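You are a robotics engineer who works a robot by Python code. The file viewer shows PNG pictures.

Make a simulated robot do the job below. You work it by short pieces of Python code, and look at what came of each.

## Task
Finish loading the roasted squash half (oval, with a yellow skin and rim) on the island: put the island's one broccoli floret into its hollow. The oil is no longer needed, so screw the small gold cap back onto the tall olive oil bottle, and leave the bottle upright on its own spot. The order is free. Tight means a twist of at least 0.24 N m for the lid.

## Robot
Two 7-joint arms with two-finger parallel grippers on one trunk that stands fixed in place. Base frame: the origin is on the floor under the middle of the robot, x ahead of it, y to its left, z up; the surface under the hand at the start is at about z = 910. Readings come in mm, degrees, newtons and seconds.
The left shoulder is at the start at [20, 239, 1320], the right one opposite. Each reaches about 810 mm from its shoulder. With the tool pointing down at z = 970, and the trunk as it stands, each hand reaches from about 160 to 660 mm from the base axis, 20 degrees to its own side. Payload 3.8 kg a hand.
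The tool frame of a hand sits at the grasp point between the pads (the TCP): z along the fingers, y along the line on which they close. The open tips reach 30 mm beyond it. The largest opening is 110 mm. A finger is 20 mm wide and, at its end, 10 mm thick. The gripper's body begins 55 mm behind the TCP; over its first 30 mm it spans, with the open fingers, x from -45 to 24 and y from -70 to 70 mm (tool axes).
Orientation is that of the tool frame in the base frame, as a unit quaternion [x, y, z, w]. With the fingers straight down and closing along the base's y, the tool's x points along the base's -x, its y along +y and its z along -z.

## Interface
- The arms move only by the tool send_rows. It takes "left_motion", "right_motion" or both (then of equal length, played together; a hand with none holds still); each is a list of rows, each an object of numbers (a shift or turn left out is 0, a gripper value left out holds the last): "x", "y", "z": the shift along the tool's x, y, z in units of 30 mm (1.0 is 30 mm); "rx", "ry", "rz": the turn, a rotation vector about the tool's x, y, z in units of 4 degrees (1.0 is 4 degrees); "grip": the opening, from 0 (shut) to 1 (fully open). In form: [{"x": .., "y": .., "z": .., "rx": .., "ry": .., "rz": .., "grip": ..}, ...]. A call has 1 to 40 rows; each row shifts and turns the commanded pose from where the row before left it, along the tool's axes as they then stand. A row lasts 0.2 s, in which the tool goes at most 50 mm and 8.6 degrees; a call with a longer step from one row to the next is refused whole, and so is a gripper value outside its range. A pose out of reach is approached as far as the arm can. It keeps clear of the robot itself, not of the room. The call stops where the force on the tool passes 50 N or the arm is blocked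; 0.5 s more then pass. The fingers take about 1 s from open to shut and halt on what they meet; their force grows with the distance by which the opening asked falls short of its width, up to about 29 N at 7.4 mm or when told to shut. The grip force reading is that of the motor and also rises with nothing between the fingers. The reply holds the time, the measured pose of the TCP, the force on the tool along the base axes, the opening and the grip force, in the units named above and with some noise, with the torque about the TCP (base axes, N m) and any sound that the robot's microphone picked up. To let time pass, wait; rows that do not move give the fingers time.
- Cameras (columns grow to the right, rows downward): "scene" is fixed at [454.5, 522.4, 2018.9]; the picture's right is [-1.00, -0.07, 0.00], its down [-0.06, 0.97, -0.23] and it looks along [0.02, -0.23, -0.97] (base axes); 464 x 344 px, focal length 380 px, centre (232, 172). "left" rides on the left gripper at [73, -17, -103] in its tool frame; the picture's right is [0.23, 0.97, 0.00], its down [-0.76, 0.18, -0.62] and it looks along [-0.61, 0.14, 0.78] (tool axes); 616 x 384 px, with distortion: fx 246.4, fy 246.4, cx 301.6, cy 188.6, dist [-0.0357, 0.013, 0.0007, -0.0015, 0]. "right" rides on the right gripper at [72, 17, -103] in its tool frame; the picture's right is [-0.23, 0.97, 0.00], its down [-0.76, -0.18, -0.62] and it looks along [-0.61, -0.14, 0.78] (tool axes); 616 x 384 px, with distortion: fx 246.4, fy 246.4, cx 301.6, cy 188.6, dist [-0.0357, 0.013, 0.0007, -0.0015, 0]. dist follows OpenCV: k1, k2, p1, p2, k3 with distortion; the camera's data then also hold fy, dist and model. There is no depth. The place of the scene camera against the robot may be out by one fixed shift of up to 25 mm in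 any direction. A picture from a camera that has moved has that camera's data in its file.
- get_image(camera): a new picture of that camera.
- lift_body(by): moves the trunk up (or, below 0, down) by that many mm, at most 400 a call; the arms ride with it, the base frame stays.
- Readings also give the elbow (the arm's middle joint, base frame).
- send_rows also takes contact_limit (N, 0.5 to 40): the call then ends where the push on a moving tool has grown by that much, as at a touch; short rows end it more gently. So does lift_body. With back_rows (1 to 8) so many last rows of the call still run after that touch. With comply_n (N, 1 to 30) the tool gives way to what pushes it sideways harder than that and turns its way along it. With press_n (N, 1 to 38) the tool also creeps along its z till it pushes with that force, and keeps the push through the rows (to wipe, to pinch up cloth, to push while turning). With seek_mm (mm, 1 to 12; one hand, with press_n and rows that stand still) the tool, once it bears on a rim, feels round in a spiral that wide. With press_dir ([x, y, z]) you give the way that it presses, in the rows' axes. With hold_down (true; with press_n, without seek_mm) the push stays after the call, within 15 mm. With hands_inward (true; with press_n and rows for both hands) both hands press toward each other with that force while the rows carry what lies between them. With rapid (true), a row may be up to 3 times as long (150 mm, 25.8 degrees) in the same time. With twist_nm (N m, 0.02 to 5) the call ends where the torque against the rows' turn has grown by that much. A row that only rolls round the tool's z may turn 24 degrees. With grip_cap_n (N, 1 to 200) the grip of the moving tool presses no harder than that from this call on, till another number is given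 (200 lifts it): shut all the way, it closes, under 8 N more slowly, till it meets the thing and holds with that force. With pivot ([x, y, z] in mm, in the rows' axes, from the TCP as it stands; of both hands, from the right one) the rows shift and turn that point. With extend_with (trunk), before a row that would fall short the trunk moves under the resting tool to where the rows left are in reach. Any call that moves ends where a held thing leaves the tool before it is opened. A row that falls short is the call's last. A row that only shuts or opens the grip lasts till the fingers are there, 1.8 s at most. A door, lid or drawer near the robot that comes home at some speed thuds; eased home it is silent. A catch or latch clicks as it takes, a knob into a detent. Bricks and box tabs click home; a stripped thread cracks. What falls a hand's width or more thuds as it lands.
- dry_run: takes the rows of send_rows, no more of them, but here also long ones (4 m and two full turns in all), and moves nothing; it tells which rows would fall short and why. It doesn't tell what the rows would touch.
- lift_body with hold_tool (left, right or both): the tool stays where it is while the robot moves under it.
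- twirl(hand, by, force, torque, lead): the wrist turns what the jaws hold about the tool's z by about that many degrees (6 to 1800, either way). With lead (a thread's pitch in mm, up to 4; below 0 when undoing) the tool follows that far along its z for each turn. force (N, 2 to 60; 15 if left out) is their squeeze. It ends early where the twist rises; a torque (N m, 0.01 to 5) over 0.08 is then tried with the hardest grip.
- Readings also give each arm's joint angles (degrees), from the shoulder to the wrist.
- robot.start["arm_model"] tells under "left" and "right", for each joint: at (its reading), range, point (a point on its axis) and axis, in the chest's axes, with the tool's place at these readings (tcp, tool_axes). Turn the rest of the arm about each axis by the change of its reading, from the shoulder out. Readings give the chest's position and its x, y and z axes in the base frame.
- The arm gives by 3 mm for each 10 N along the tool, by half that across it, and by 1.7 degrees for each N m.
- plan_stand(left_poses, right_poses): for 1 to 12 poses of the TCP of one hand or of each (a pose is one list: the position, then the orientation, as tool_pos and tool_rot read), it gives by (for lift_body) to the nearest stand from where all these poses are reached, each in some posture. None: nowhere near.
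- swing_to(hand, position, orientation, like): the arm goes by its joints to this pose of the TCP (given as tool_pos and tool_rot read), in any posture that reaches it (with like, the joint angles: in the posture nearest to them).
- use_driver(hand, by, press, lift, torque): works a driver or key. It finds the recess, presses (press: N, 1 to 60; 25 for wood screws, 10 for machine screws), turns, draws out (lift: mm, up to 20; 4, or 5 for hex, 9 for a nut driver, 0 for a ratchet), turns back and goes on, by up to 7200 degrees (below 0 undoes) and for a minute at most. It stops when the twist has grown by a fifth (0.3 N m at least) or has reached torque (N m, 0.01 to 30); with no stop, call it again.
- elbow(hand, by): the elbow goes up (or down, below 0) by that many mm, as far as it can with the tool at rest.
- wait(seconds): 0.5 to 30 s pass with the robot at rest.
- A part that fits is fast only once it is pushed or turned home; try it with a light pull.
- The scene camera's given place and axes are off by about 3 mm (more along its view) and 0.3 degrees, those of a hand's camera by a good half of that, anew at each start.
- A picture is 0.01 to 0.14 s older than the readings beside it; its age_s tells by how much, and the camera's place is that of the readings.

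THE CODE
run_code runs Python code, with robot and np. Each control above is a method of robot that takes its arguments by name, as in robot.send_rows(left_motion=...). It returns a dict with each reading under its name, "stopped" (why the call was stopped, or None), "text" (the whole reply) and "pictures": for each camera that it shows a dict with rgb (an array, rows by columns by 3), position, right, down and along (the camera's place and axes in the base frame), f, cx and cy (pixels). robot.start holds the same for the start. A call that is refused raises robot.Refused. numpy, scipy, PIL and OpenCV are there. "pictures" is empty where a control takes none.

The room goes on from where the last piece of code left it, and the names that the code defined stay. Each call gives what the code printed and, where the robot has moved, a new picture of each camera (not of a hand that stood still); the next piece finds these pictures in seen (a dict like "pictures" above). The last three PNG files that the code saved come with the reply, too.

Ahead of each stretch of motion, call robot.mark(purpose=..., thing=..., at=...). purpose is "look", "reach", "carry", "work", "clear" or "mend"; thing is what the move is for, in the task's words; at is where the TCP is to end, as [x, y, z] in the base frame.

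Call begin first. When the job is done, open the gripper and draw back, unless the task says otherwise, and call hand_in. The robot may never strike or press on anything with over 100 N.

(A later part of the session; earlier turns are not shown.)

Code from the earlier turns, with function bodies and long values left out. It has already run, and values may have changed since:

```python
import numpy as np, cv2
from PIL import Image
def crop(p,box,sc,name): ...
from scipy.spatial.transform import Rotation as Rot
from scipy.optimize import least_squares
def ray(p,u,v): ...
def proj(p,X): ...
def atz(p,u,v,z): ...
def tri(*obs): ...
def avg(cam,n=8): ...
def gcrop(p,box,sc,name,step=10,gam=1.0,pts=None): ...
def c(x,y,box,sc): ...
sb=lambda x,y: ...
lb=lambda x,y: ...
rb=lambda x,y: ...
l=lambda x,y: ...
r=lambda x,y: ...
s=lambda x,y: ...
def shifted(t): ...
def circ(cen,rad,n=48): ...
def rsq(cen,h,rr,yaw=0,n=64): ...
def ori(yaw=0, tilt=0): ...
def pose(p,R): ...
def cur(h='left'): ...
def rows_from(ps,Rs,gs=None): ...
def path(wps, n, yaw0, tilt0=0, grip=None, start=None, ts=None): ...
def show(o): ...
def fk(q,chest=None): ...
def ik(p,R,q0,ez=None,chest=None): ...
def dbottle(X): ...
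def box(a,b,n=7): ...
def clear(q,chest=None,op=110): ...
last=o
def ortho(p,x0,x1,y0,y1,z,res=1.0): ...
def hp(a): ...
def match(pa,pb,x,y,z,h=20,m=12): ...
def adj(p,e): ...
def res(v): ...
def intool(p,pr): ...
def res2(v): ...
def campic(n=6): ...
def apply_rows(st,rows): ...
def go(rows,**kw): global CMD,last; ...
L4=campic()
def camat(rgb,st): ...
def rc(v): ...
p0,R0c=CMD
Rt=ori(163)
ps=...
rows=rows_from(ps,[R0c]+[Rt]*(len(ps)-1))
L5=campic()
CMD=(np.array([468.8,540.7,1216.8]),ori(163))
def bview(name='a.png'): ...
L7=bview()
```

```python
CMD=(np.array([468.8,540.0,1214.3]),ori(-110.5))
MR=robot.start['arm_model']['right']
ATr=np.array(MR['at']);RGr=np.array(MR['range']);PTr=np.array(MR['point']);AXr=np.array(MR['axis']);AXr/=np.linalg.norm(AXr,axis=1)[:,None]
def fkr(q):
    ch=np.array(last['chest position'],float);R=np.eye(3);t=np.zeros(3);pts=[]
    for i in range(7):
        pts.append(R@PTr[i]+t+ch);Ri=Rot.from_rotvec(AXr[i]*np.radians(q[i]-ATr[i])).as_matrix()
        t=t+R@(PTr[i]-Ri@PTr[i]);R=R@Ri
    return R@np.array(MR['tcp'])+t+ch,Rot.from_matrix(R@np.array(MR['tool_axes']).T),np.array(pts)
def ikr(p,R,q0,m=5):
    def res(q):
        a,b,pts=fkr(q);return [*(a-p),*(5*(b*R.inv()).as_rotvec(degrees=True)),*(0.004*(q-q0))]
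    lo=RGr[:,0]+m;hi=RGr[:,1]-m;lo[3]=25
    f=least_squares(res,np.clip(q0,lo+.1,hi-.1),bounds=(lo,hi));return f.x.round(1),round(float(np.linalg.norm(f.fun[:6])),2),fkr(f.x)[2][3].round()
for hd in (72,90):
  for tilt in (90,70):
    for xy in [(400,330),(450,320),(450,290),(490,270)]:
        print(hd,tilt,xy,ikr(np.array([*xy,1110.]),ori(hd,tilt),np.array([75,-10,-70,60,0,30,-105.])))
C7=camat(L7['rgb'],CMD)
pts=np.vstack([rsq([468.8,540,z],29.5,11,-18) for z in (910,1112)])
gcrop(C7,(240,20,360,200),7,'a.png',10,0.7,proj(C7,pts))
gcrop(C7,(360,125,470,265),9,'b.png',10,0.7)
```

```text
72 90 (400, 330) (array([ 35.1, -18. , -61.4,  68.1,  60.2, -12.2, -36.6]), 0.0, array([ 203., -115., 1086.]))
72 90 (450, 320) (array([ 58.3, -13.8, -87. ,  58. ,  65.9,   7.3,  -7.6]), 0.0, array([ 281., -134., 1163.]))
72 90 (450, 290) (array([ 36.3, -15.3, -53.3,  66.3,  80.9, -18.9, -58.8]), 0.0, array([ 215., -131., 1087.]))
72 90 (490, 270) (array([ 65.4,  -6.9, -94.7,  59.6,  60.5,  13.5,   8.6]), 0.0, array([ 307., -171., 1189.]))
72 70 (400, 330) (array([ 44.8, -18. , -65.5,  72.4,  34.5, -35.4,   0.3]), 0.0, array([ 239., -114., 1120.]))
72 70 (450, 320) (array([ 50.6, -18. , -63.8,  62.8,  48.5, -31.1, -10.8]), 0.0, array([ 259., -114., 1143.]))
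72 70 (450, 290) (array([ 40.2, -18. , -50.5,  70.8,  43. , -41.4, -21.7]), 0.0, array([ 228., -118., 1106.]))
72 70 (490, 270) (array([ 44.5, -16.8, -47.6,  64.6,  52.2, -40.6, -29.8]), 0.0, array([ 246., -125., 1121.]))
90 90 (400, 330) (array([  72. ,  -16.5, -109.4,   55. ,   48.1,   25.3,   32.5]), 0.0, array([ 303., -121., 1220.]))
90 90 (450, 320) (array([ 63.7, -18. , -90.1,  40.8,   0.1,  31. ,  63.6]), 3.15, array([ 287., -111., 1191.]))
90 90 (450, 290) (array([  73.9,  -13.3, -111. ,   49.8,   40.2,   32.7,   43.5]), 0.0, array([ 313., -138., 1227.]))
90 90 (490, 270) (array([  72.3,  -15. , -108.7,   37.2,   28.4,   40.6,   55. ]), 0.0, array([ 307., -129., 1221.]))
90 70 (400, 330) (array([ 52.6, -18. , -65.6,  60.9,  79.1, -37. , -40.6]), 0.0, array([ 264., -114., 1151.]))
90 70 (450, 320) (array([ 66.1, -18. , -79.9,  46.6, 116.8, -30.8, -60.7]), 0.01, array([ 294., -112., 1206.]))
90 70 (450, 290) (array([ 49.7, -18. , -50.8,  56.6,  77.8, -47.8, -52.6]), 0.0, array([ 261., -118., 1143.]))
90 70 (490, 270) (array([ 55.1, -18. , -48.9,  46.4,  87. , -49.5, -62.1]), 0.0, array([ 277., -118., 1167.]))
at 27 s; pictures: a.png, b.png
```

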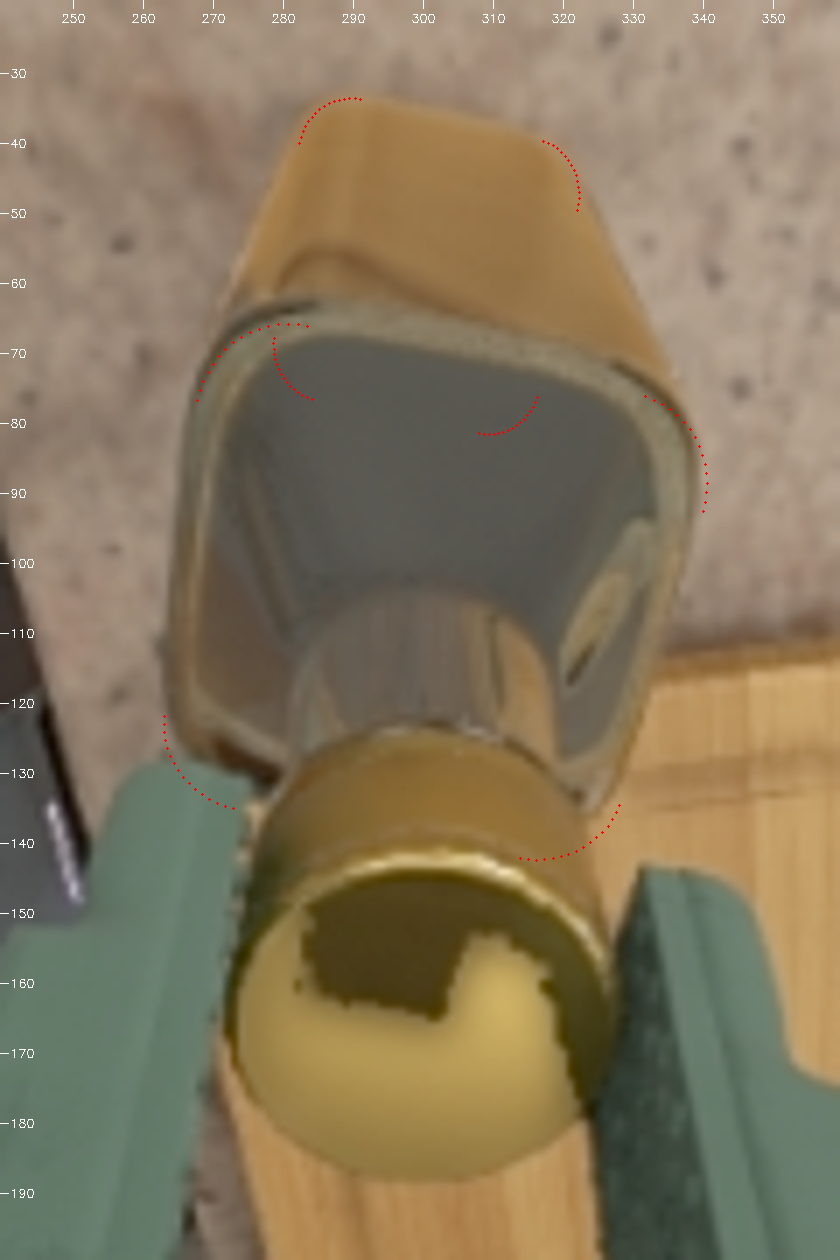

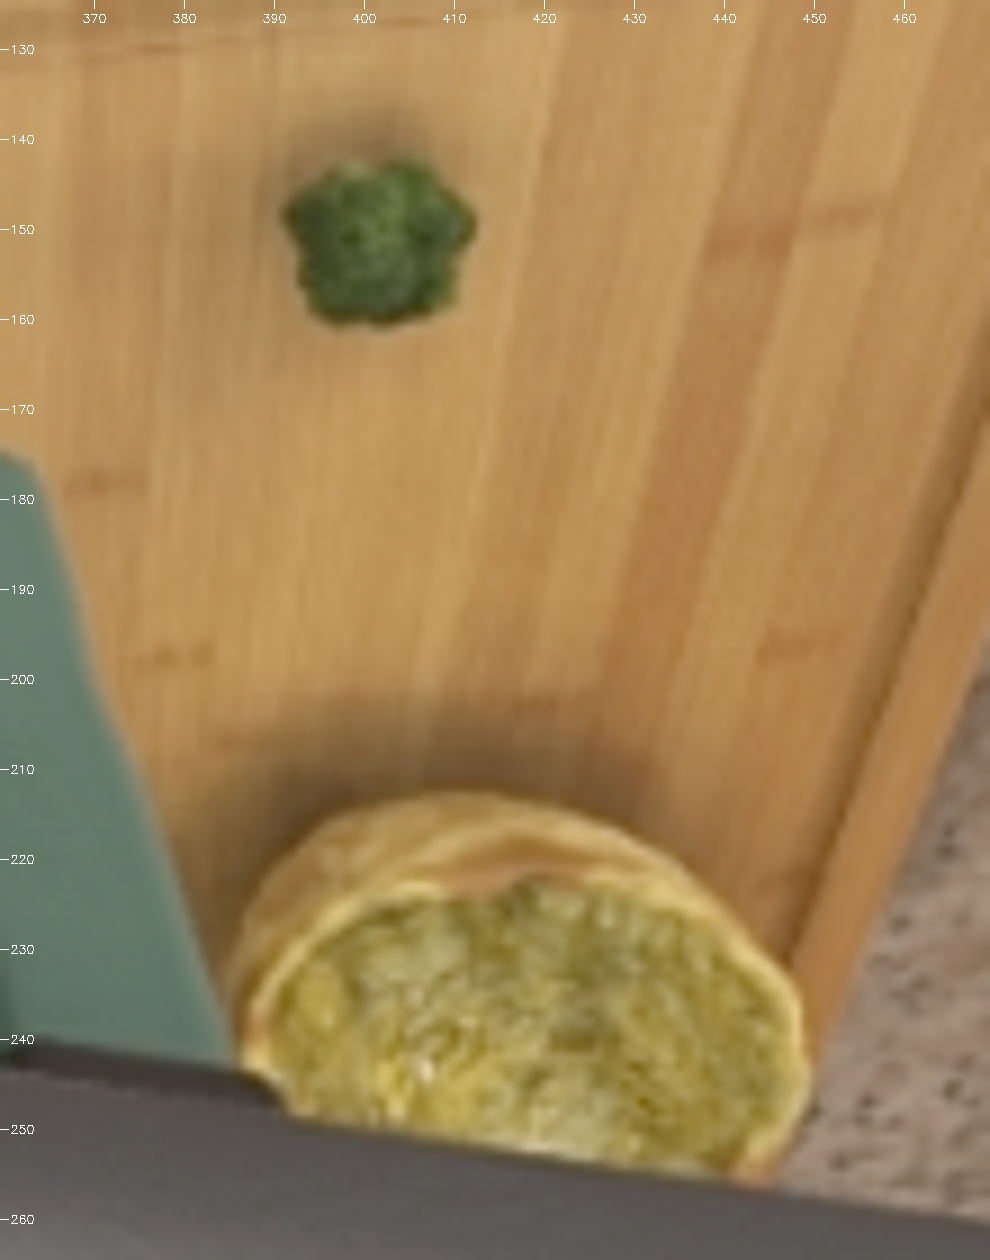

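```python
CMR=(np.array([420.6,5.4,1353.6]),Rot.from_quat([-0.0007,1,0,0]))
HB=np.array([450,318.]);RR=ori(72,80);az=RR.apply([0,0,1])
gR=np.array([*HB,1108.])-5*az;preR=gR-75*az
lift=[dict(z=-a/30) for a in (1.5,2.5,3,3)]+[dict(),dict()]
st=apply_rows(CMD,lift)[-1]
rl=path([(468,532,1246,-110.5,0),(465,495,1251,-110.5,0),(*HB,1247,-110.5,0)],20,-110.5,start=st,ts=[0,.16,.32,1])
rr=path([(412,110,1215,42,45),(*preR,72,80)],20,0,start=CMR)
print(robot.dry_run(left_motion=lift+rl+[dict()]*3+[dict(rz=15)],right_motion=[dict()]*len(lift)+rr+[dict(z=25/30)]*3+[dict()])['text'])
robot.mark(purpose='carry',thing='olive oil bottle to the right hand, to be held for tightening',at=[450,318,1247])
o=go(lift)
L8=avg('left');gcrop(L8,(240,20,360,200),7,'a.png',10,0.7,proj(C7,pts))
```

```text
max step 15.8 0.0
max step 23.2 6.2
every row is in reach
time: 28.1
left_tool_pos: [468.3, 540.7, 1220.0]
left_tool_rot: [0.822, 0.57, 0.001, 0.001]
left_ft_force: [0.2, 0.3, -7.0]
left_mean force: [-0.36, -0.21, -7.77]
left_torque: [-0.02, -0.01, 0.01]
left_opening: 31.9
left_grip_force: 29.3
left_joint angles: [82.5, 63.9, -60.2, 68.0, 77.7, -109.7, -109.5]
left_elbow: [185.9, 516.1, 1313.0]
left joints allow a turn about the tool's z of: [60.0, -280.0]
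stopped: None cmd [ 468.8  540.  1224.3]
at 28 s; pictures: scene, left, a.png
```

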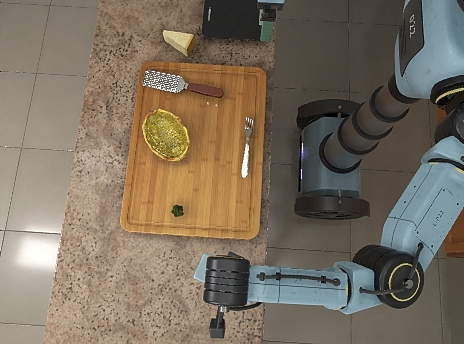

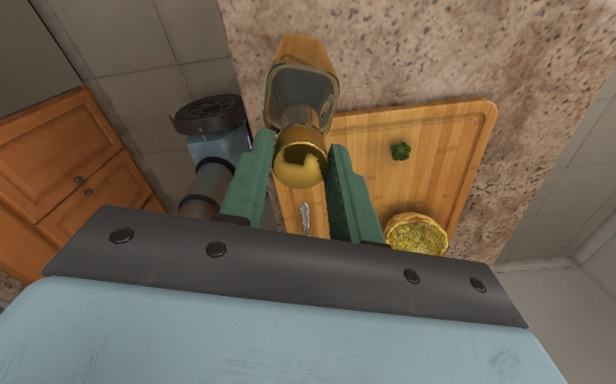

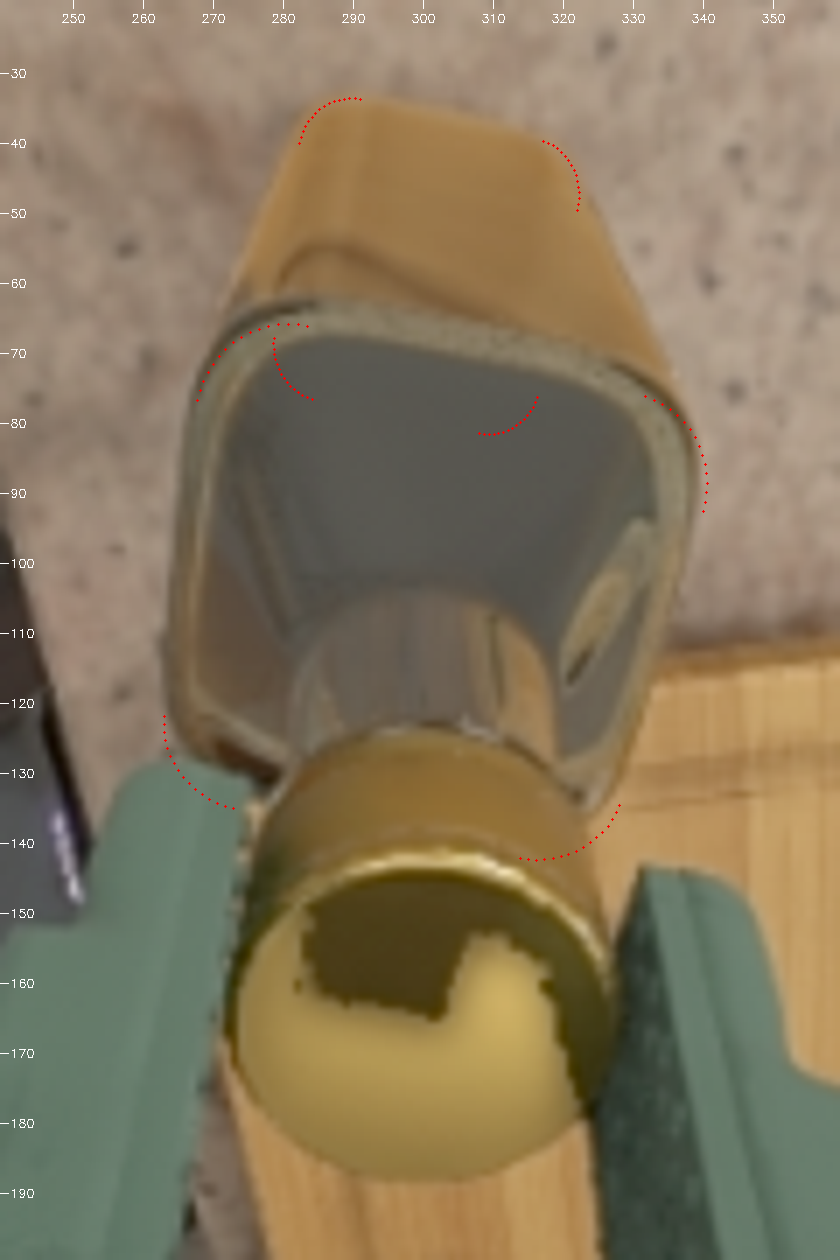

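```python
def go2(l=None,r=None,**kw):
    global last,CMD,CMR
    a={}
    if l: a['left_motion']=l
    if r: a['right_motion']=r
    o=robot.send_rows(**a,**kw); last=o
    if l: CMD=apply_rows(CMD,l)[-1]
    if r: CMR=apply_rows(CMR,r)[-1]
    print('\n'.join(t for t in o['text'].split('\n') if not t.startswith(('chest','trunk'))));print('stopped:',o['stopped'],'cmd',CMD[0].round(1),CMR[0].round(1)); return o
rl=path([(468,532,1249,-110.5,0),(465,495,1255,-110.5,0),(*HB,1250,-110.5,0)],20,-110.5,start=CMD,ts=[0,.16,.32,1])
o=go2(rl,rr)
L9=avg('left');R9=avg('right')
zb=last['left_tool_pos'][2]-304
pp=np.vstack([rsq([*HB,z],29.5,11,-18) for z in (zb,1108)])
gcrop(R9,(0,0,616,300),2,'a.png',40,0.7,proj(R9,pp))
gcrop(L9,(200,0,420,250),5,'b.png',20,0.7,proj(C7,pts))
```

```text
max step 15.8 0.0
time: 32.5
left_tool_pos: [449.9, 318.3, 1248.2]
left_tool_rot: [0.822, 0.569, 0.002, 0.001]
left_ft_force: [-1.1, 0.1, -8.7]
left_torque: [0.03, 0.0, 0.02]
left_opening: 31.9
left_grip_force: 29.1
left_joint angles: [94.8, 56.2, -76.1, 98.3, 95.2, -107.1, -67.4]
left_elbow: [221.9, 492.0, 1347.4]
right_tool_pos: [426.7, 242.9, 1123.0]
right_tool_rot: [-0.45, 0.621, 0.376, 0.52]
right_ft_force: [-0.9, -0.7, 0.2]
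right_torque: [-0.03, -0.03, 0.03]
right_opening: 109.9
right_grip_force: 0.1
right_joint angles: [60.4, 3.1, -85.2, 86.8, -162.4, 15.2, -136.7]
right_elbow: [299.6, -224.3, 1164.8]
left joints allow a turn about the tool's z of: [100.0, -240.0]
right joints allow a turn about the tool's z of: [160.0, -40.0]
stopped: None cmd [ 450.  318. 1250.] [ 425.7  243.1 1121.9]
at 33 s; pictures: scene, right, left, a.png, b.png
```

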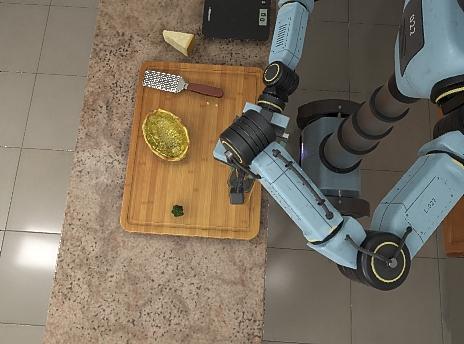

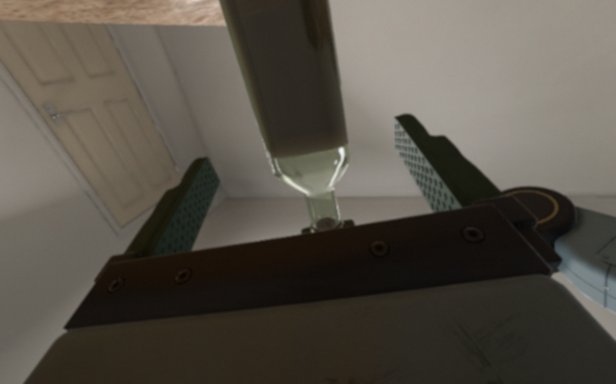

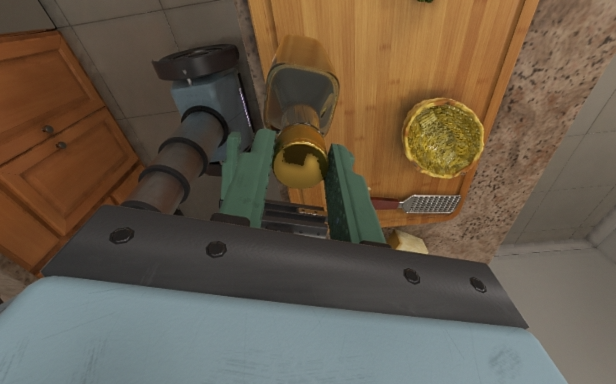

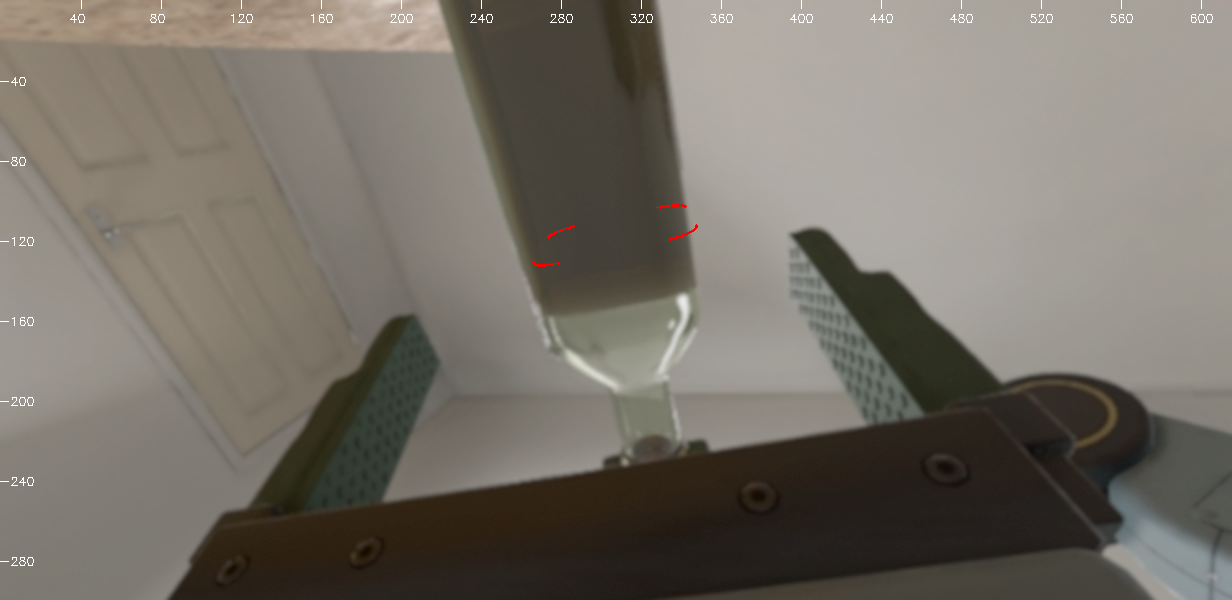

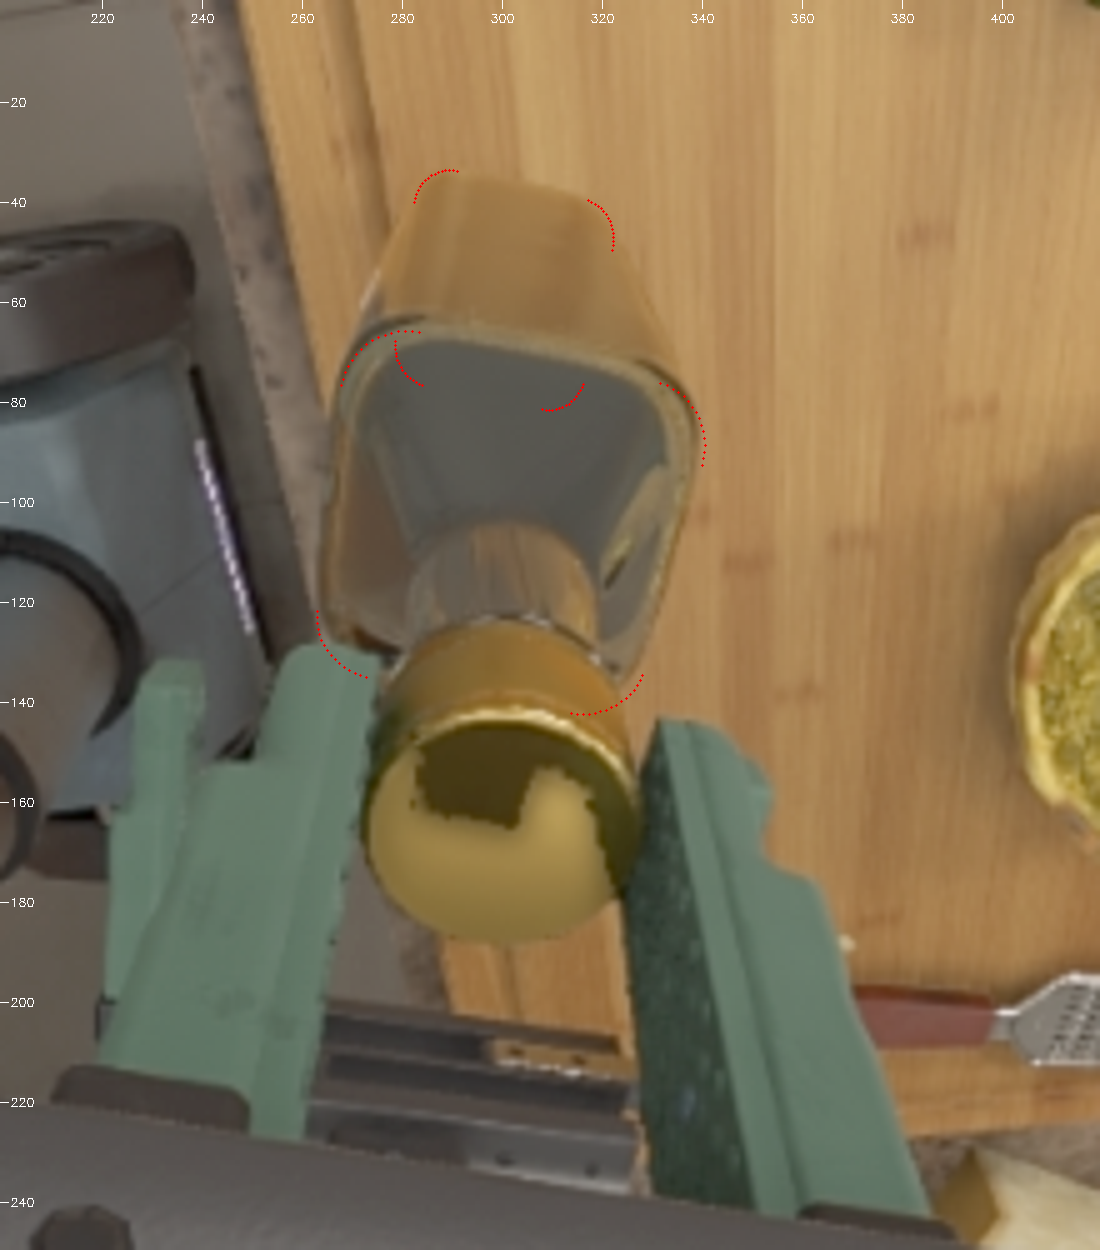

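```python
CTr=intool(R9,CMR)
fr=[(206,157),(219.7,180.5),(394,116.3),(394.5,147)]
def rf(e): 
    w=56.1;a=9.57;zt=29.5
    return [*(e[:3]/1.7),*(e[3:]/.2),*((proj(adj(CTr,e),np.array([[a,-w,zt],[-a,-w,zt],[a,w,zt],[-a,w,zt]]))-fr)/.6).ravel()]
f=least_squares(rf,np.zeros(6));print(f.x.round(2),f.fun[6:].round(1));CAMR=adj(CTr,f.x)
def edges(p,v):
    g=p['rgb'].astype(float).mean(2)[v-1:v+2].mean(0);d=np.gradient(g);return 170+d[170:290].argmin(),300+d[300:385].argmax()
def predw(v,dy=0):
    X=np.vstack([rsq([*HB,z],29.5,11,-18) for z in np.arange(1000,1150,.5)]);uv=proj(CAMR,CMR[1].inv().apply(X-CMR[0])+[0,dy,0]);k=abs(uv[:,1]-v)<.4;return uv[k,0].min().round(1),uv[k,0].max().round(1)
dd=[]
for v in (40,70,100,130):
    print(v,edges(R9,v),predw(v),predw(v,1));dd.append((np.mean(edges(R9,v))-np.mean(predw(v)))/(np.mean(predw(v,1))-np.mean(predw(v))))
dy=float(np.clip(np.median(dd),-3,3));print(dd)
rr2=[dict(z=a/30,y=dy*a/75/30,grip=0.76) for a in (8,16,19,16,11,5)]
print(robot.dry_run(right_motion=rr2)['text'])
robot.mark(purpose='reach',thing='olive oil bottle, to hold it still',at=[float(a) for a in gR])
o=go2(None,rr2)
L10=avg('left');R10=avg('right')
for v in (30,60,90): print(v,edges(R10,v),predw(v))
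gcrop(L10,(200,0,420,250),5,'b.png',20,0.7)
gcrop(R10,(150,0,450,260),4,'a.png',20,0.6)
```

```text
[ 4.8  -2.32  1.96  0.08  0.16  0.13] [ 0.7 -1.  -0.1  0.5  0.3  0.7 -0.4 -0.4]
40 (np.int64(231), np.int64(334)) (np.float64(228.4), np.float64(328.8)) (np.float64(229.9), np.float64(330.4))
70 (np.int64(240), np.int64(338)) (np.float64(237.9), np.float64(333.4)) (np.float64(239.4), np.float64(335.1))
100 (np.int64(249), np.int64(342)) (np.float64(247.3), np.float64(338.2)) (np.float64(248.7), np.float64(339.7))
130 (np.int64(260), np.int64(346)) (np.float64(256.7), np.float64(342.9)) (np.float64(258.1), np.float64(344.3))
[np.float64(2.5161290322581236), np.float64(2.0937499999999845), np.float64(1.896551724137946), np.float64(2.2857142857141697)]
every row is in reach
time: 34.2
left_tool_pos: [449.9, 318.6, 1248.2]
left_tool_rot: [0.822, 0.569, 0.002, 0.001]
left_ft_force: [1.2, 0.2, -8.5]
left_torque: [-0.02, 0.02, 0.02]
left_opening: 31.9
left_grip_force: 29.1
left_joint angles: [94.7, 56.2, -76.1, 98.3, 95.2, -107.0, -67.5]
left_elbow: [221.9, 492.0, 1347.4]
right_tool_pos: [447.4, 312.9, 1109.7]
right_tool_rot: [-0.45, 0.621, 0.376, 0.52]
right_ft_force: [-0.6, 0.4, 1.3]
right_torque: [-0.02, 0.03, -0.01]
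right_opening: 84.0
right_grip_force: 0.2
right_joint angles: [61.3, -11.5, -86.1, 64.8, -152.9, 7.9, -146.2]
right_elbow: [293.2, -144.4, 1177.6]
right joints allow a turn about the tool's z of: [90.0, -40.0]
stopped: None cmd [ 450.  318. 1250.] [ 446.4  314.  1108.9]
30 (np.int64(170), np.int64(343)) (np.float64(154.7), np.float64(334.9))
60 (np.int64(171), np.int64(347)) (np.float64(167.6), np.float64(339.4))
90 (np.int64(183), np.int64(348)) (np.float64(182.9), np.float64(343.7))
at 34 s; pictures: scene, right, b.png, a.png
```

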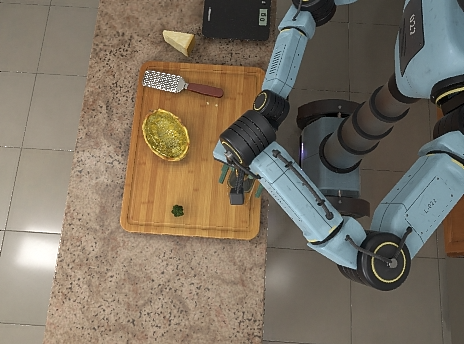

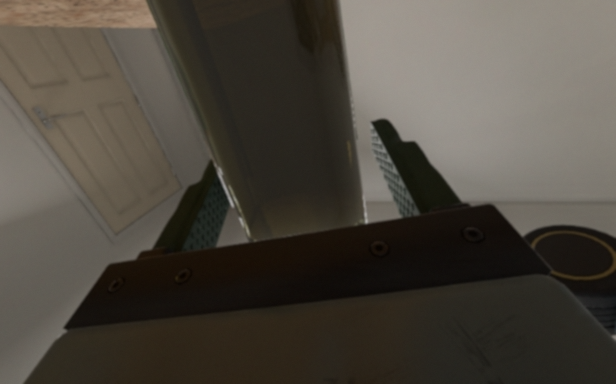

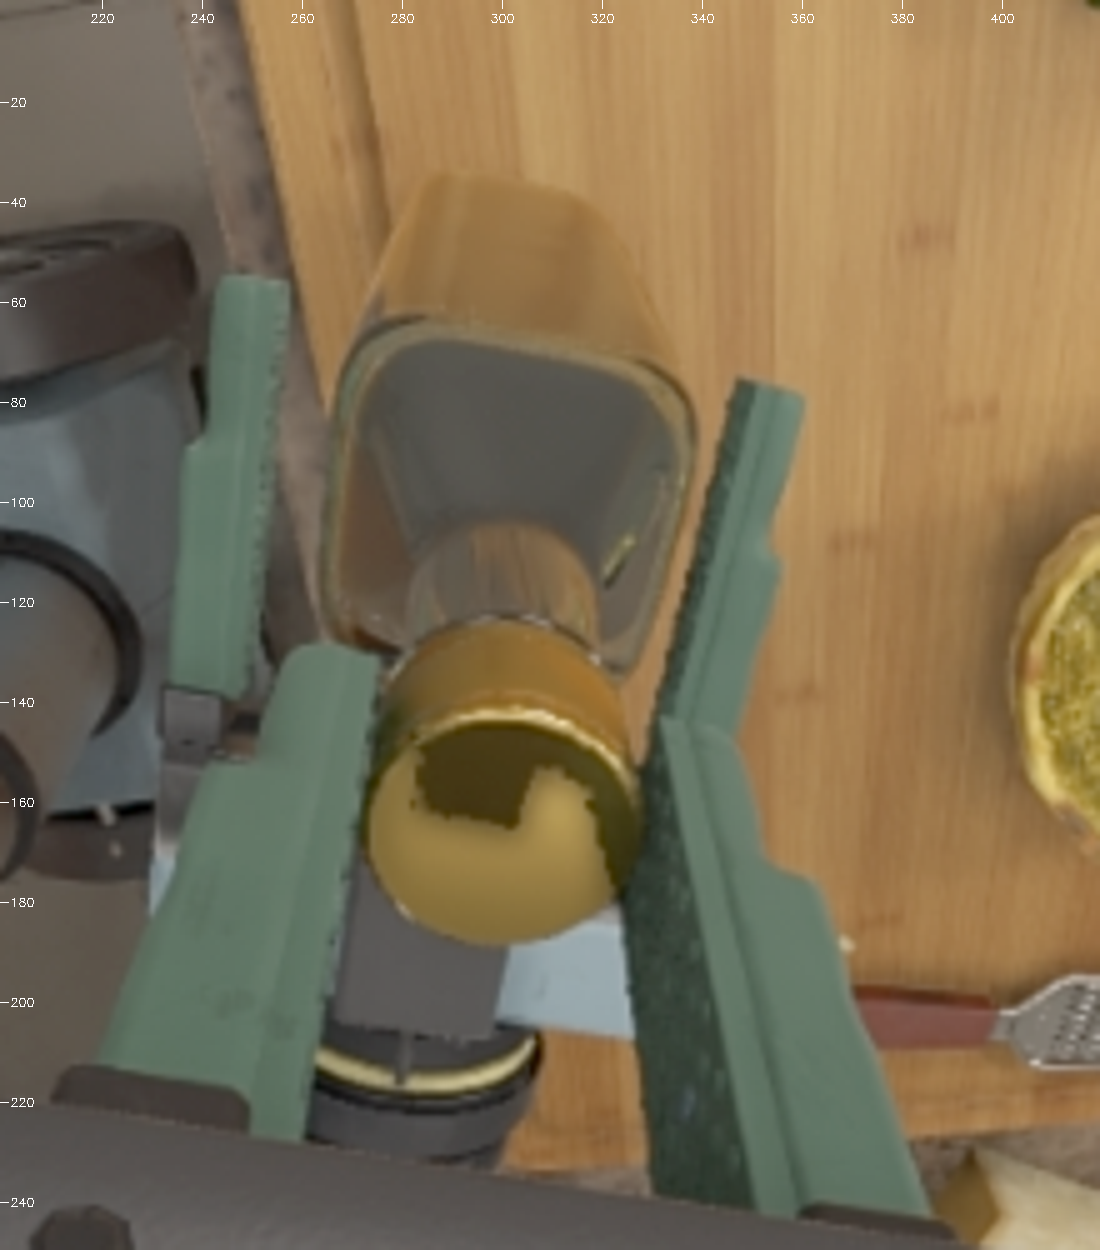

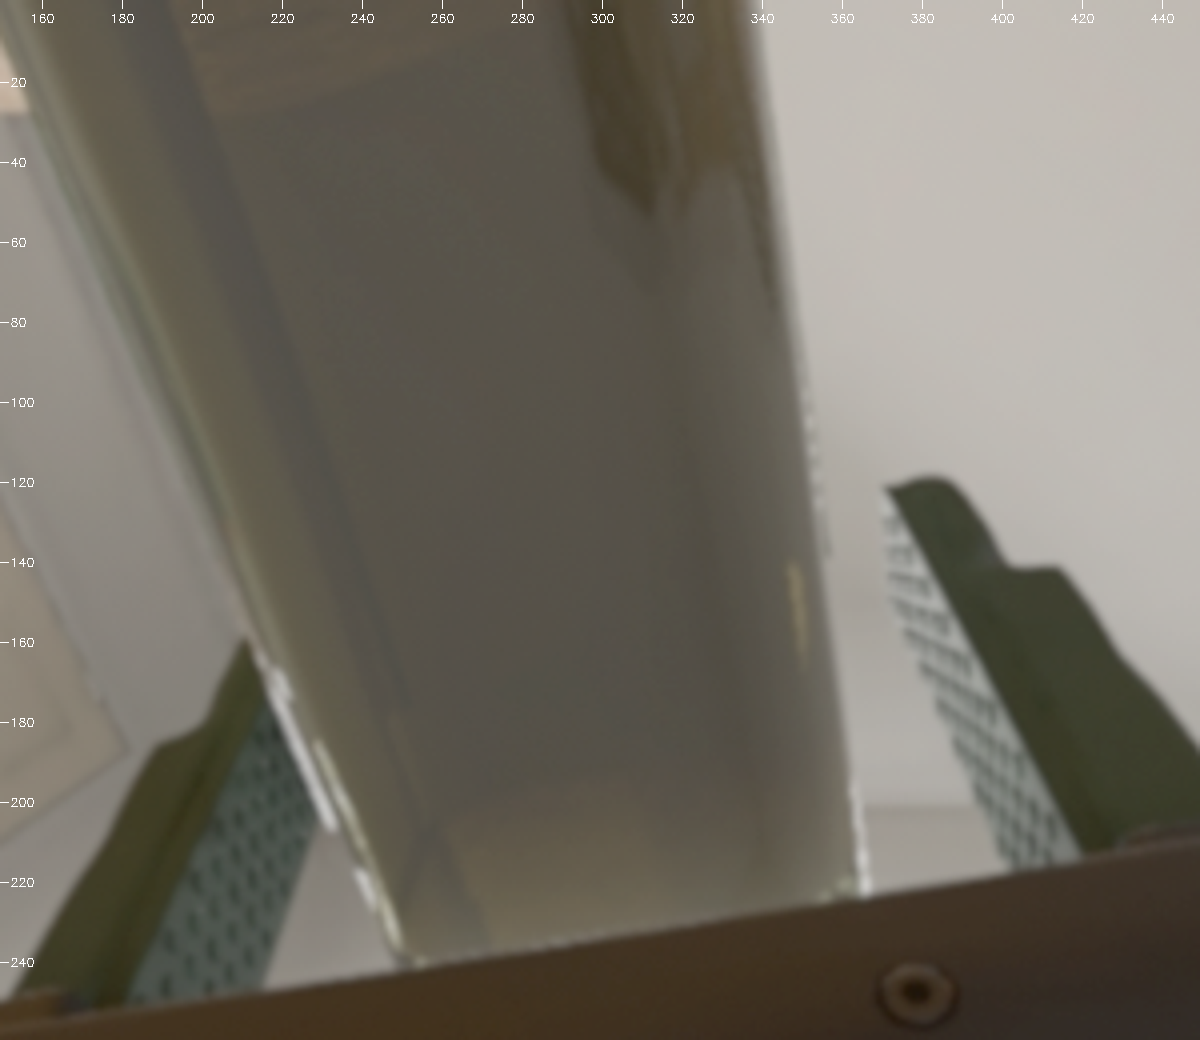

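```python
o=go2(None,[dict(y=-1.3/30,grip=0.66),dict(grip=0.58),dict(grip=0.0),dict(),dict()])
```

```text
time: 35.6
left_tool_pos: [450.1, 318.3, 1248.1]
left_tool_rot: [0.822, 0.57, 0.002, 0.003]
left_ft_force: [0.8, -0.8, -8.2]
left_mean force: [0.66, -0.66, -7.87]
left_torque: [-0.06, -0.11, -0.02]
left_opening: 31.9
left_grip_force: 29.0
left_joint angles: [94.7, 56.3, -76.1, 98.3, 95.2, -106.9, -67.4]
left_elbow: [221.9, 492.0, 1347.4]
right_tool_pos: [448.9, 312.6, 1109.6]
right_tool_rot: [-0.452, 0.621, 0.375, 0.52]
right_ft_force: [-1.5, 0.7, 0.8]
right_mean force: [-0.76, 0.54, 0.22]
right_torque: [-0.1, -0.07, 0.0]
right_opening: 61.6
right_grip_force: 28.6
right_joint angles: [61.8, -11.5, -86.6, 64.4, -152.5, 7.6, -146.1]
right_elbow: [294.7, -146.0, 1179.0]
right joints allow a turn about the tool's z of: [90.0, -40.0]
stopped: None cmd [ 450.  318. 1250.] [ 447.6  313.6 1108.9]
at 36 s; pictures: scene, right
```

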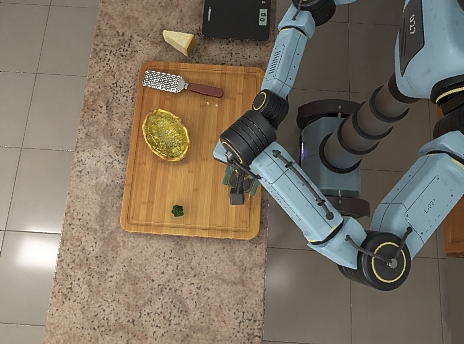

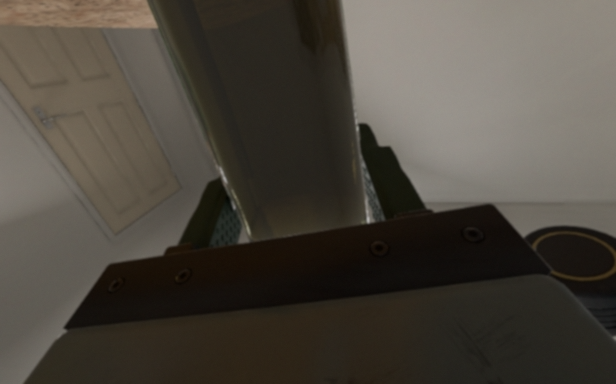

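```python
robot.mark(purpose='work',thing='tighten the small gold cap on the olive oil bottle',at=[450,318,1247])
o=go2([dict(rz=0.5,z=1/30)]*3+[dict(rz=0.5,z=0.02/30)]*15,None,twist_nm=0.36)
L11=avg('left');gcrop(L11,(200,0,420,250),5,'b.png',20,0.7)
x=cur()[1].apply([-1,0,0]);print('yaw',np.degrees(np.arctan2(x[1],x[0])).round(1))
```

```text
time: 37.7
left_tool_pos: [449.6, 319.2, 1245.1]
left_tool_rot: [0.855, 0.518, 0.0, 0.004]
left_ft_force: [-0.8, 0.8, -6.3]
left_torque: [-0.03, 0.04, -0.02]
left_opening: 31.9
left_grip_force: 29.2
left_joint angles: [94.1, 56.4, -75.5, 98.3, 95.0, -106.8, -74.5]
left_elbow: [222.0, 489.5, 1343.8]
right_tool_pos: [450.0, 313.4, 1108.7]
right_tool_rot: [-0.447, 0.624, 0.373, 0.522]
right_ft_force: [0.6, 1.1, 0.0]
right_torque: [-0.03, 0.07, 0.05]
right_opening: 61.6
right_grip_force: 28.8
right_joint angles: [60.9, -11.6, -85.6, 64.6, -153.3, 8.5, -146.3]
right_elbow: [292.0, -145.9, 1175.3]
left joints allow a turn about the tool's z of: [90.0, -240.0]
stopped in row 5 (left hand): the torque grew by the amount asked; the commanded pose is now the measured one
stopped: stopped in row 5 (left hand): the torque grew by the amount asked; the commanded pose is now the measured one cmd [ 450.   318.  1246.7] [ 447.6  313.6 1108.9]
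yaw -117.6
at 38 s; pictures: scene, left, b.png
```

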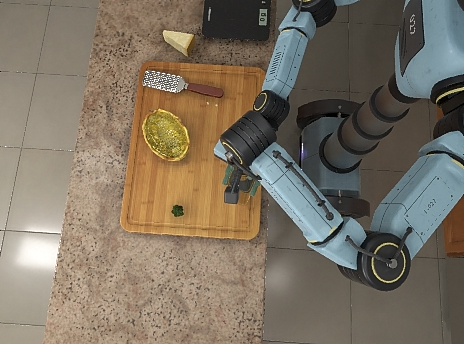

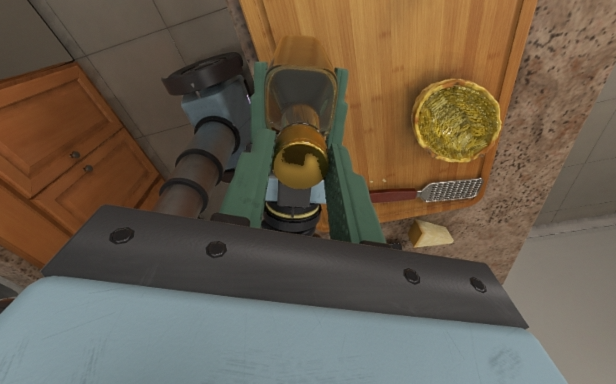

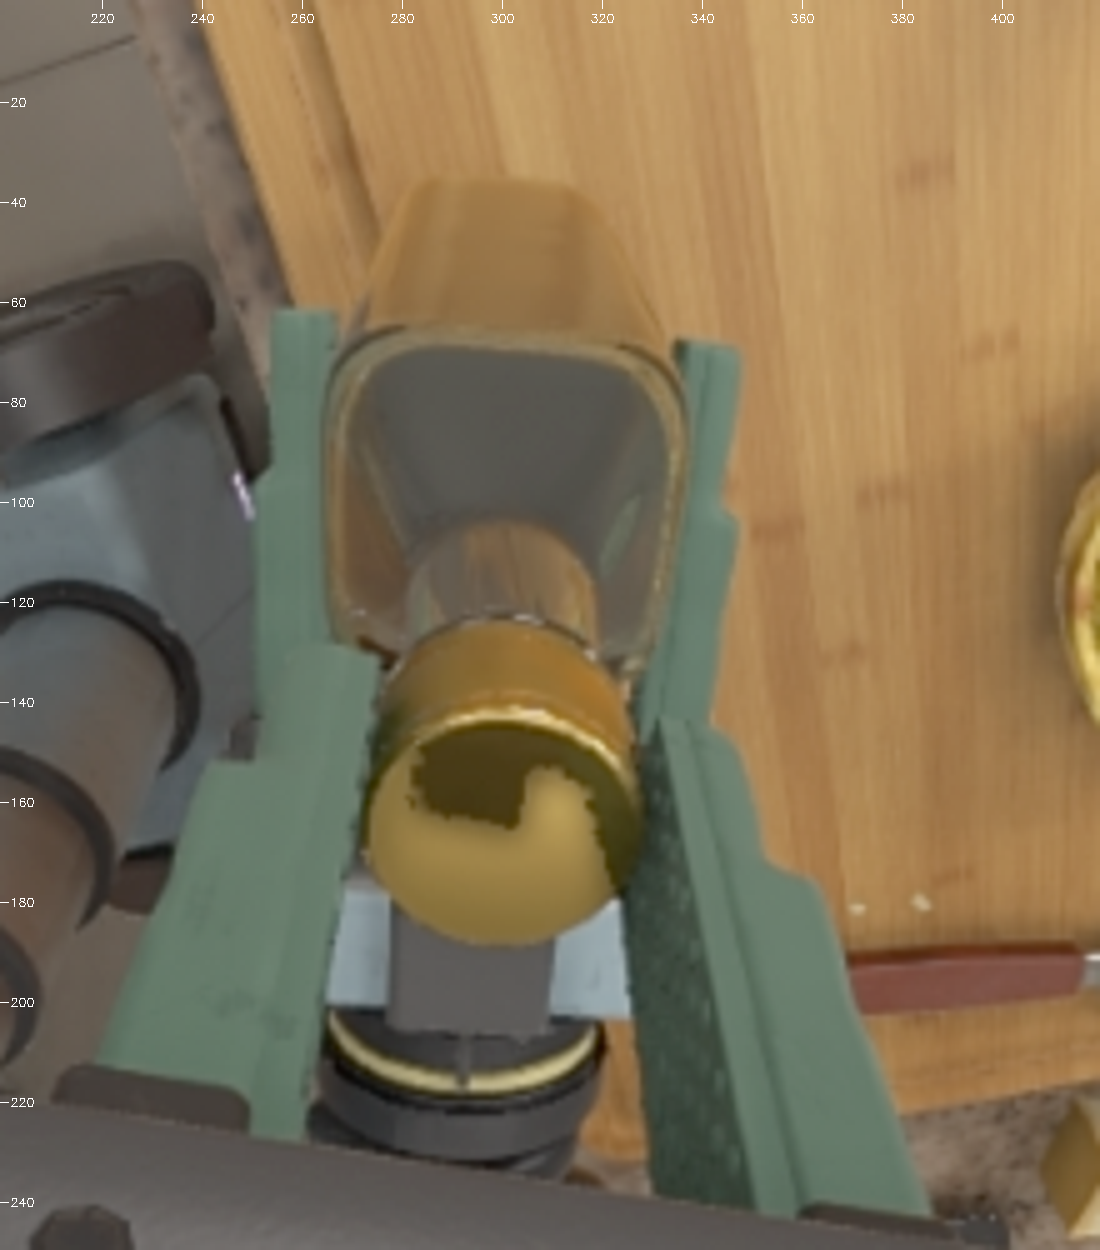

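```python
CMD=(np.array([450,318.6,1247.0]),ori(-117.6))
o=go2([dict(rz=0.3),dict(rz=0.3),dict(),dict()],None)
x=cur()[1].apply([-1,0,0]);print('yaw',np.degrees(np.arctan2(x[1],x[0])).round(1))
```

```text
time: 38.8
left_tool_pos: [449.8, 319.5, 1245.5]
left_tool_rot: [0.862, 0.507, 0.002, 0.006]
left_ft_force: [0.8, 0.3, -8.2]
left_mean force: [0.69, 0.11, -8.53]
left_torque: [0.0, -0.08, 0.38]
left_opening: 31.9
left_grip_force: 29.2
left_joint angles: [94.0, 56.5, -75.3, 98.4, 94.9, -106.7, -76.1]
left_elbow: [219.6, 493.1, 1344.5]
right_tool_pos: [449.9, 313.6, 1108.7]
right_tool_rot: [-0.444, 0.625, 0.368, 0.526]
right_ft_force: [-1.3, 0.4, 0.8]
right_mean force: [-0.69, -0.32, 0.19]
right_torque: [0.06, -0.14, -0.41]
right_opening: 61.6
right_grip_force: 29.0
right_joint angles: [59.9, -11.8, -84.3, 64.8, -154.7, 9.5, -146.8]
right_elbow: [288.7, -145.3, 1171.0]
left joints allow a turn about the tool's z of: [90.0, -250.0]
stopped: None cmd [ 450.   318.6 1247. ] [ 447.6  313.6 1108.9]
yaw -119.1
at 39 s; pictures: scene
```

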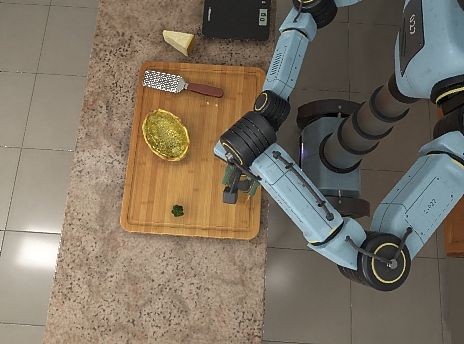

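```python
robot.mark(purpose='clear',thing='olive oil bottle (right hand lets go)',at=[float(a) for a in preR])
o=go2(None,[dict(grip=0.72)]+[dict(z=-a/30,grip=1.0) for a in (8,18,24,20)])
L12=avg('left');C12=camat(L12['rgb'],CMD)
def otop(C,cen,z,name):
    a=ortho(C,cen[0]-50,cen[0]+50,cen[1]-50,cen[1]+50,z,0.2);return a
A=otop(camat(L5['rgb'],(np.array([468.8,540.7,1216.8]),ori(163))),(468.8,540.7),1127,'')
Bq=otop(C12,CMD[0],CMD[0][2]-87.5,'')
def yawof(a):
    g=cv2.GaussianBlur(a.astype(np.float32).mean(2),(0,0),3);gx=cv2.Sobel(g,-1,1,0);gy=cv2.Sobel(g,-1,0,1)
    return gx,gy
im=np.hstack([A,Bq]).copy()
for off,yw in ((0,1),(500,-21)):
    q=(rsq([50,50,0],30.5,11,yw)[:,:2]*5+[off,0]).astype(np.int32);cv2.polylines(im,[q],True,(255,0,0),1)
Image.fromarray(im).save('a.png')
```

```text
time: 40.7
left_tool_pos: [449.9, 318.1, 1245.4]
left_tool_rot: [0.865, 0.501, 0.001, 0.005]
left_ft_force: [0.4, 0.1, -7.0]
left_torque: [0.03, 0.02, 0.01]
left_opening: 31.9
left_grip_force: 29.0
left_joint angles: [94.0, 56.4, -75.3, 98.4, 95.0, -106.9, -76.8]
left_elbow: [219.6, 493.1, 1344.5]
right_tool_pos: [426.1, 248.2, 1122.2]
right_tool_rot: [-0.448, 0.623, 0.372, 0.522]
right_ft_force: [-0.4, -0.4, -0.4]
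right_torque: [-0.02, 0.02, 0.01]
right_opening: 109.6
right_grip_force: 0.0
right_joint angles: [57.1, 1.8, -81.6, 86.2, -157.0, 17.1, -146.2]
right_elbow: [296.1, -220.3, 1150.1]
right joints allow a turn about the tool's z of: [140.0, -30.0]
stopped: None cmd [ 450.   318.6 1247. ] [ 426.3  248.  1121. ]
at 41 s; pictures: scene, right, a.png
```

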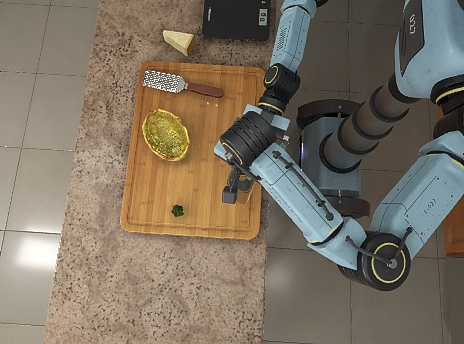

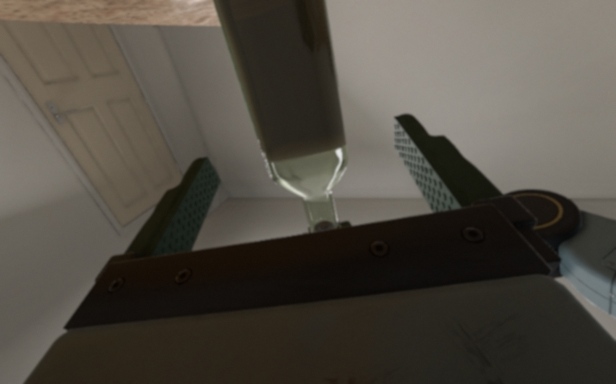

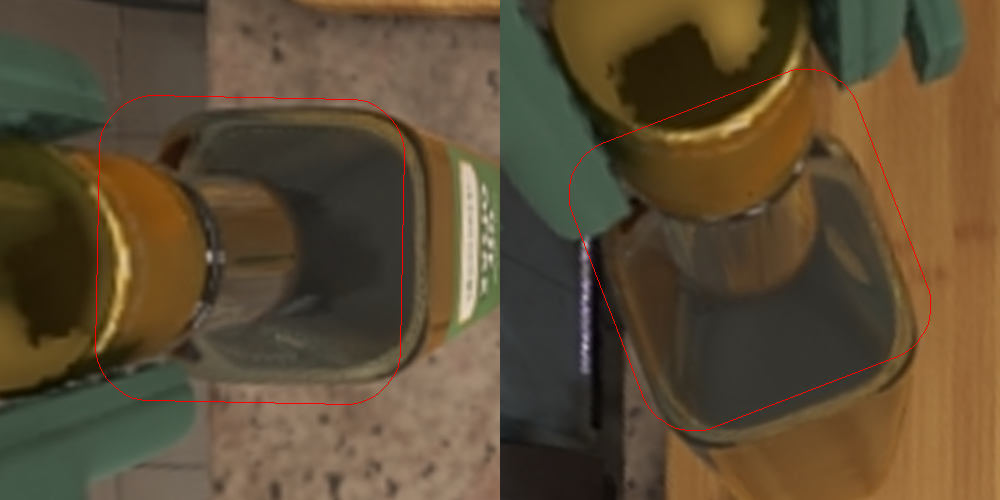

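```python
CMD=(CMD[0],Rot.from_quat([0.8657,0.5005,0.001,0.004]))
rl=path([(455,380,1253,-113,0),(466,503,1252,-100,0),(468.5,536,1243,-98,0),(468.8,540.5,1225,-98,0)],18,-120,start=CMD,ts=[0,.22,.66,.84,1])
rr=path([(405,110,1175,52,60),(390,-40,1250,25,35)],18,72,80,start=CMR)
t=robot.dry_run(left_motion=rl,right_motion=rr)['text'];print(t)
assert 'every row' in t
robot.mark(purpose='carry',thing='olive oil bottle back to its own spot',at=[468.8,540.5,1214])
o=go2(rl,rr)
if not o['stopped']:
    o=go2([dict(z=2/30)]*3+[dict(z=1.2/30)]*8,None,contact_limit=8)
L13=avg('left');print(L13['position'],L7['raw']['position'])
gcrop(L13,(240,20,360,200),7,'a.png',10,0.7,proj(camat(None,(np.array([468.8,540.5,1214]),ori(-98))),rsq([468.8,540.5,910],29.5,11,1)))
```

```text
max step 19.5 2.2
max step 22.0 4.4
every row is in reach
time: 45.5
left_tool_pos: [468.4, 540.7, 1223.8]
left_tool_rot: [0.755, 0.656, 0.0, 0.003]
left_ft_force: [-0.2, -0.3, -7.8]
left_torque: [0.04, 0.0, 0.03]
left_opening: 31.9
left_grip_force: 29.1
left_joint angles: [93.4, 65.4, -76.8, 67.8, 85.2, -105.5, -96.0]
left_elbow: [179.5, 522.5, 1337.1]
right_tool_pos: [385.6, -36.3, 1252.0]
right_tool_rot: [-0.201, 0.933, 0.062, 0.293]
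right_ft_force: [-1.0, -0.6, 0.6]
right_torque: [-0.02, -0.01, 0.02]
right_opening: 109.6
right_grip_force: 0.0
right_joint angles: [82.3, 26.1, -64.1, 129.1, -115.9, 101.8, -111.6]
right_elbow: [320.5, -356.4, 1294.9]
left joints allow a turn about the tool's z of: [70.0, -260.0]
right joints allow a turn about the tool's z of: [290.0, -70.0]
stopped: None cmd [ 468.8  540.5 1225. ] [ 390.  -40. 1250.]
time: 48.3
left_tool_pos: [468.3, 540.0, 1214.0]
left_tool_rot: [0.754, 0.657, 0.0, 0.001]
left_ft_force: [-0.6, -0.6, -5.3]
left_torque: [0.01, 0.03, -0.03]
left_opening: 31.9
left_grip_force: 29.6
left_joint angles: [92.0, 65.9, -76.7, 68.5, 85.3, -104.3, -95.8]
left_elbow: [177.9, 521.1, 1334.6]
right_tool_pos: [385.4, -36.7, 1252.0]
right_tool_rot: [-0.201, 0.933, 0.062, 0.293]
right_ft_force: [-0.3, 0.4, -1.0]
right_torque: [0.0, 0.0, -0.02]
right_opening: 109.6
right_grip_force: 0.2
right_joint angles: [82.3, 26.1, -64.1, 129.1, -115.9, 101.8, -111.6]
right_elbow: [320.5, -356.4, 1294.9]
left joints allow a turn about the tool's z of: [70.0, -260.0]
stopped in row 11 (left hand): the force on the tool changed by as much as was asked; the commanded pose now lies on the row's line, as far along as the tool got
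stopped: stopped in row 11 (left hand): the force on the tool changed by as much as was asked; the commanded pose now lies on the row's line, as far along as the tool got cmd [ 468.8  540.5 1209.4] [ 390.  -40. 1250.]
[ 460.9  614.9 1317.8] [ 477.15        615.76666667 1317.88333333]
at 48 s; pictures: scene, right, left, a.png
```

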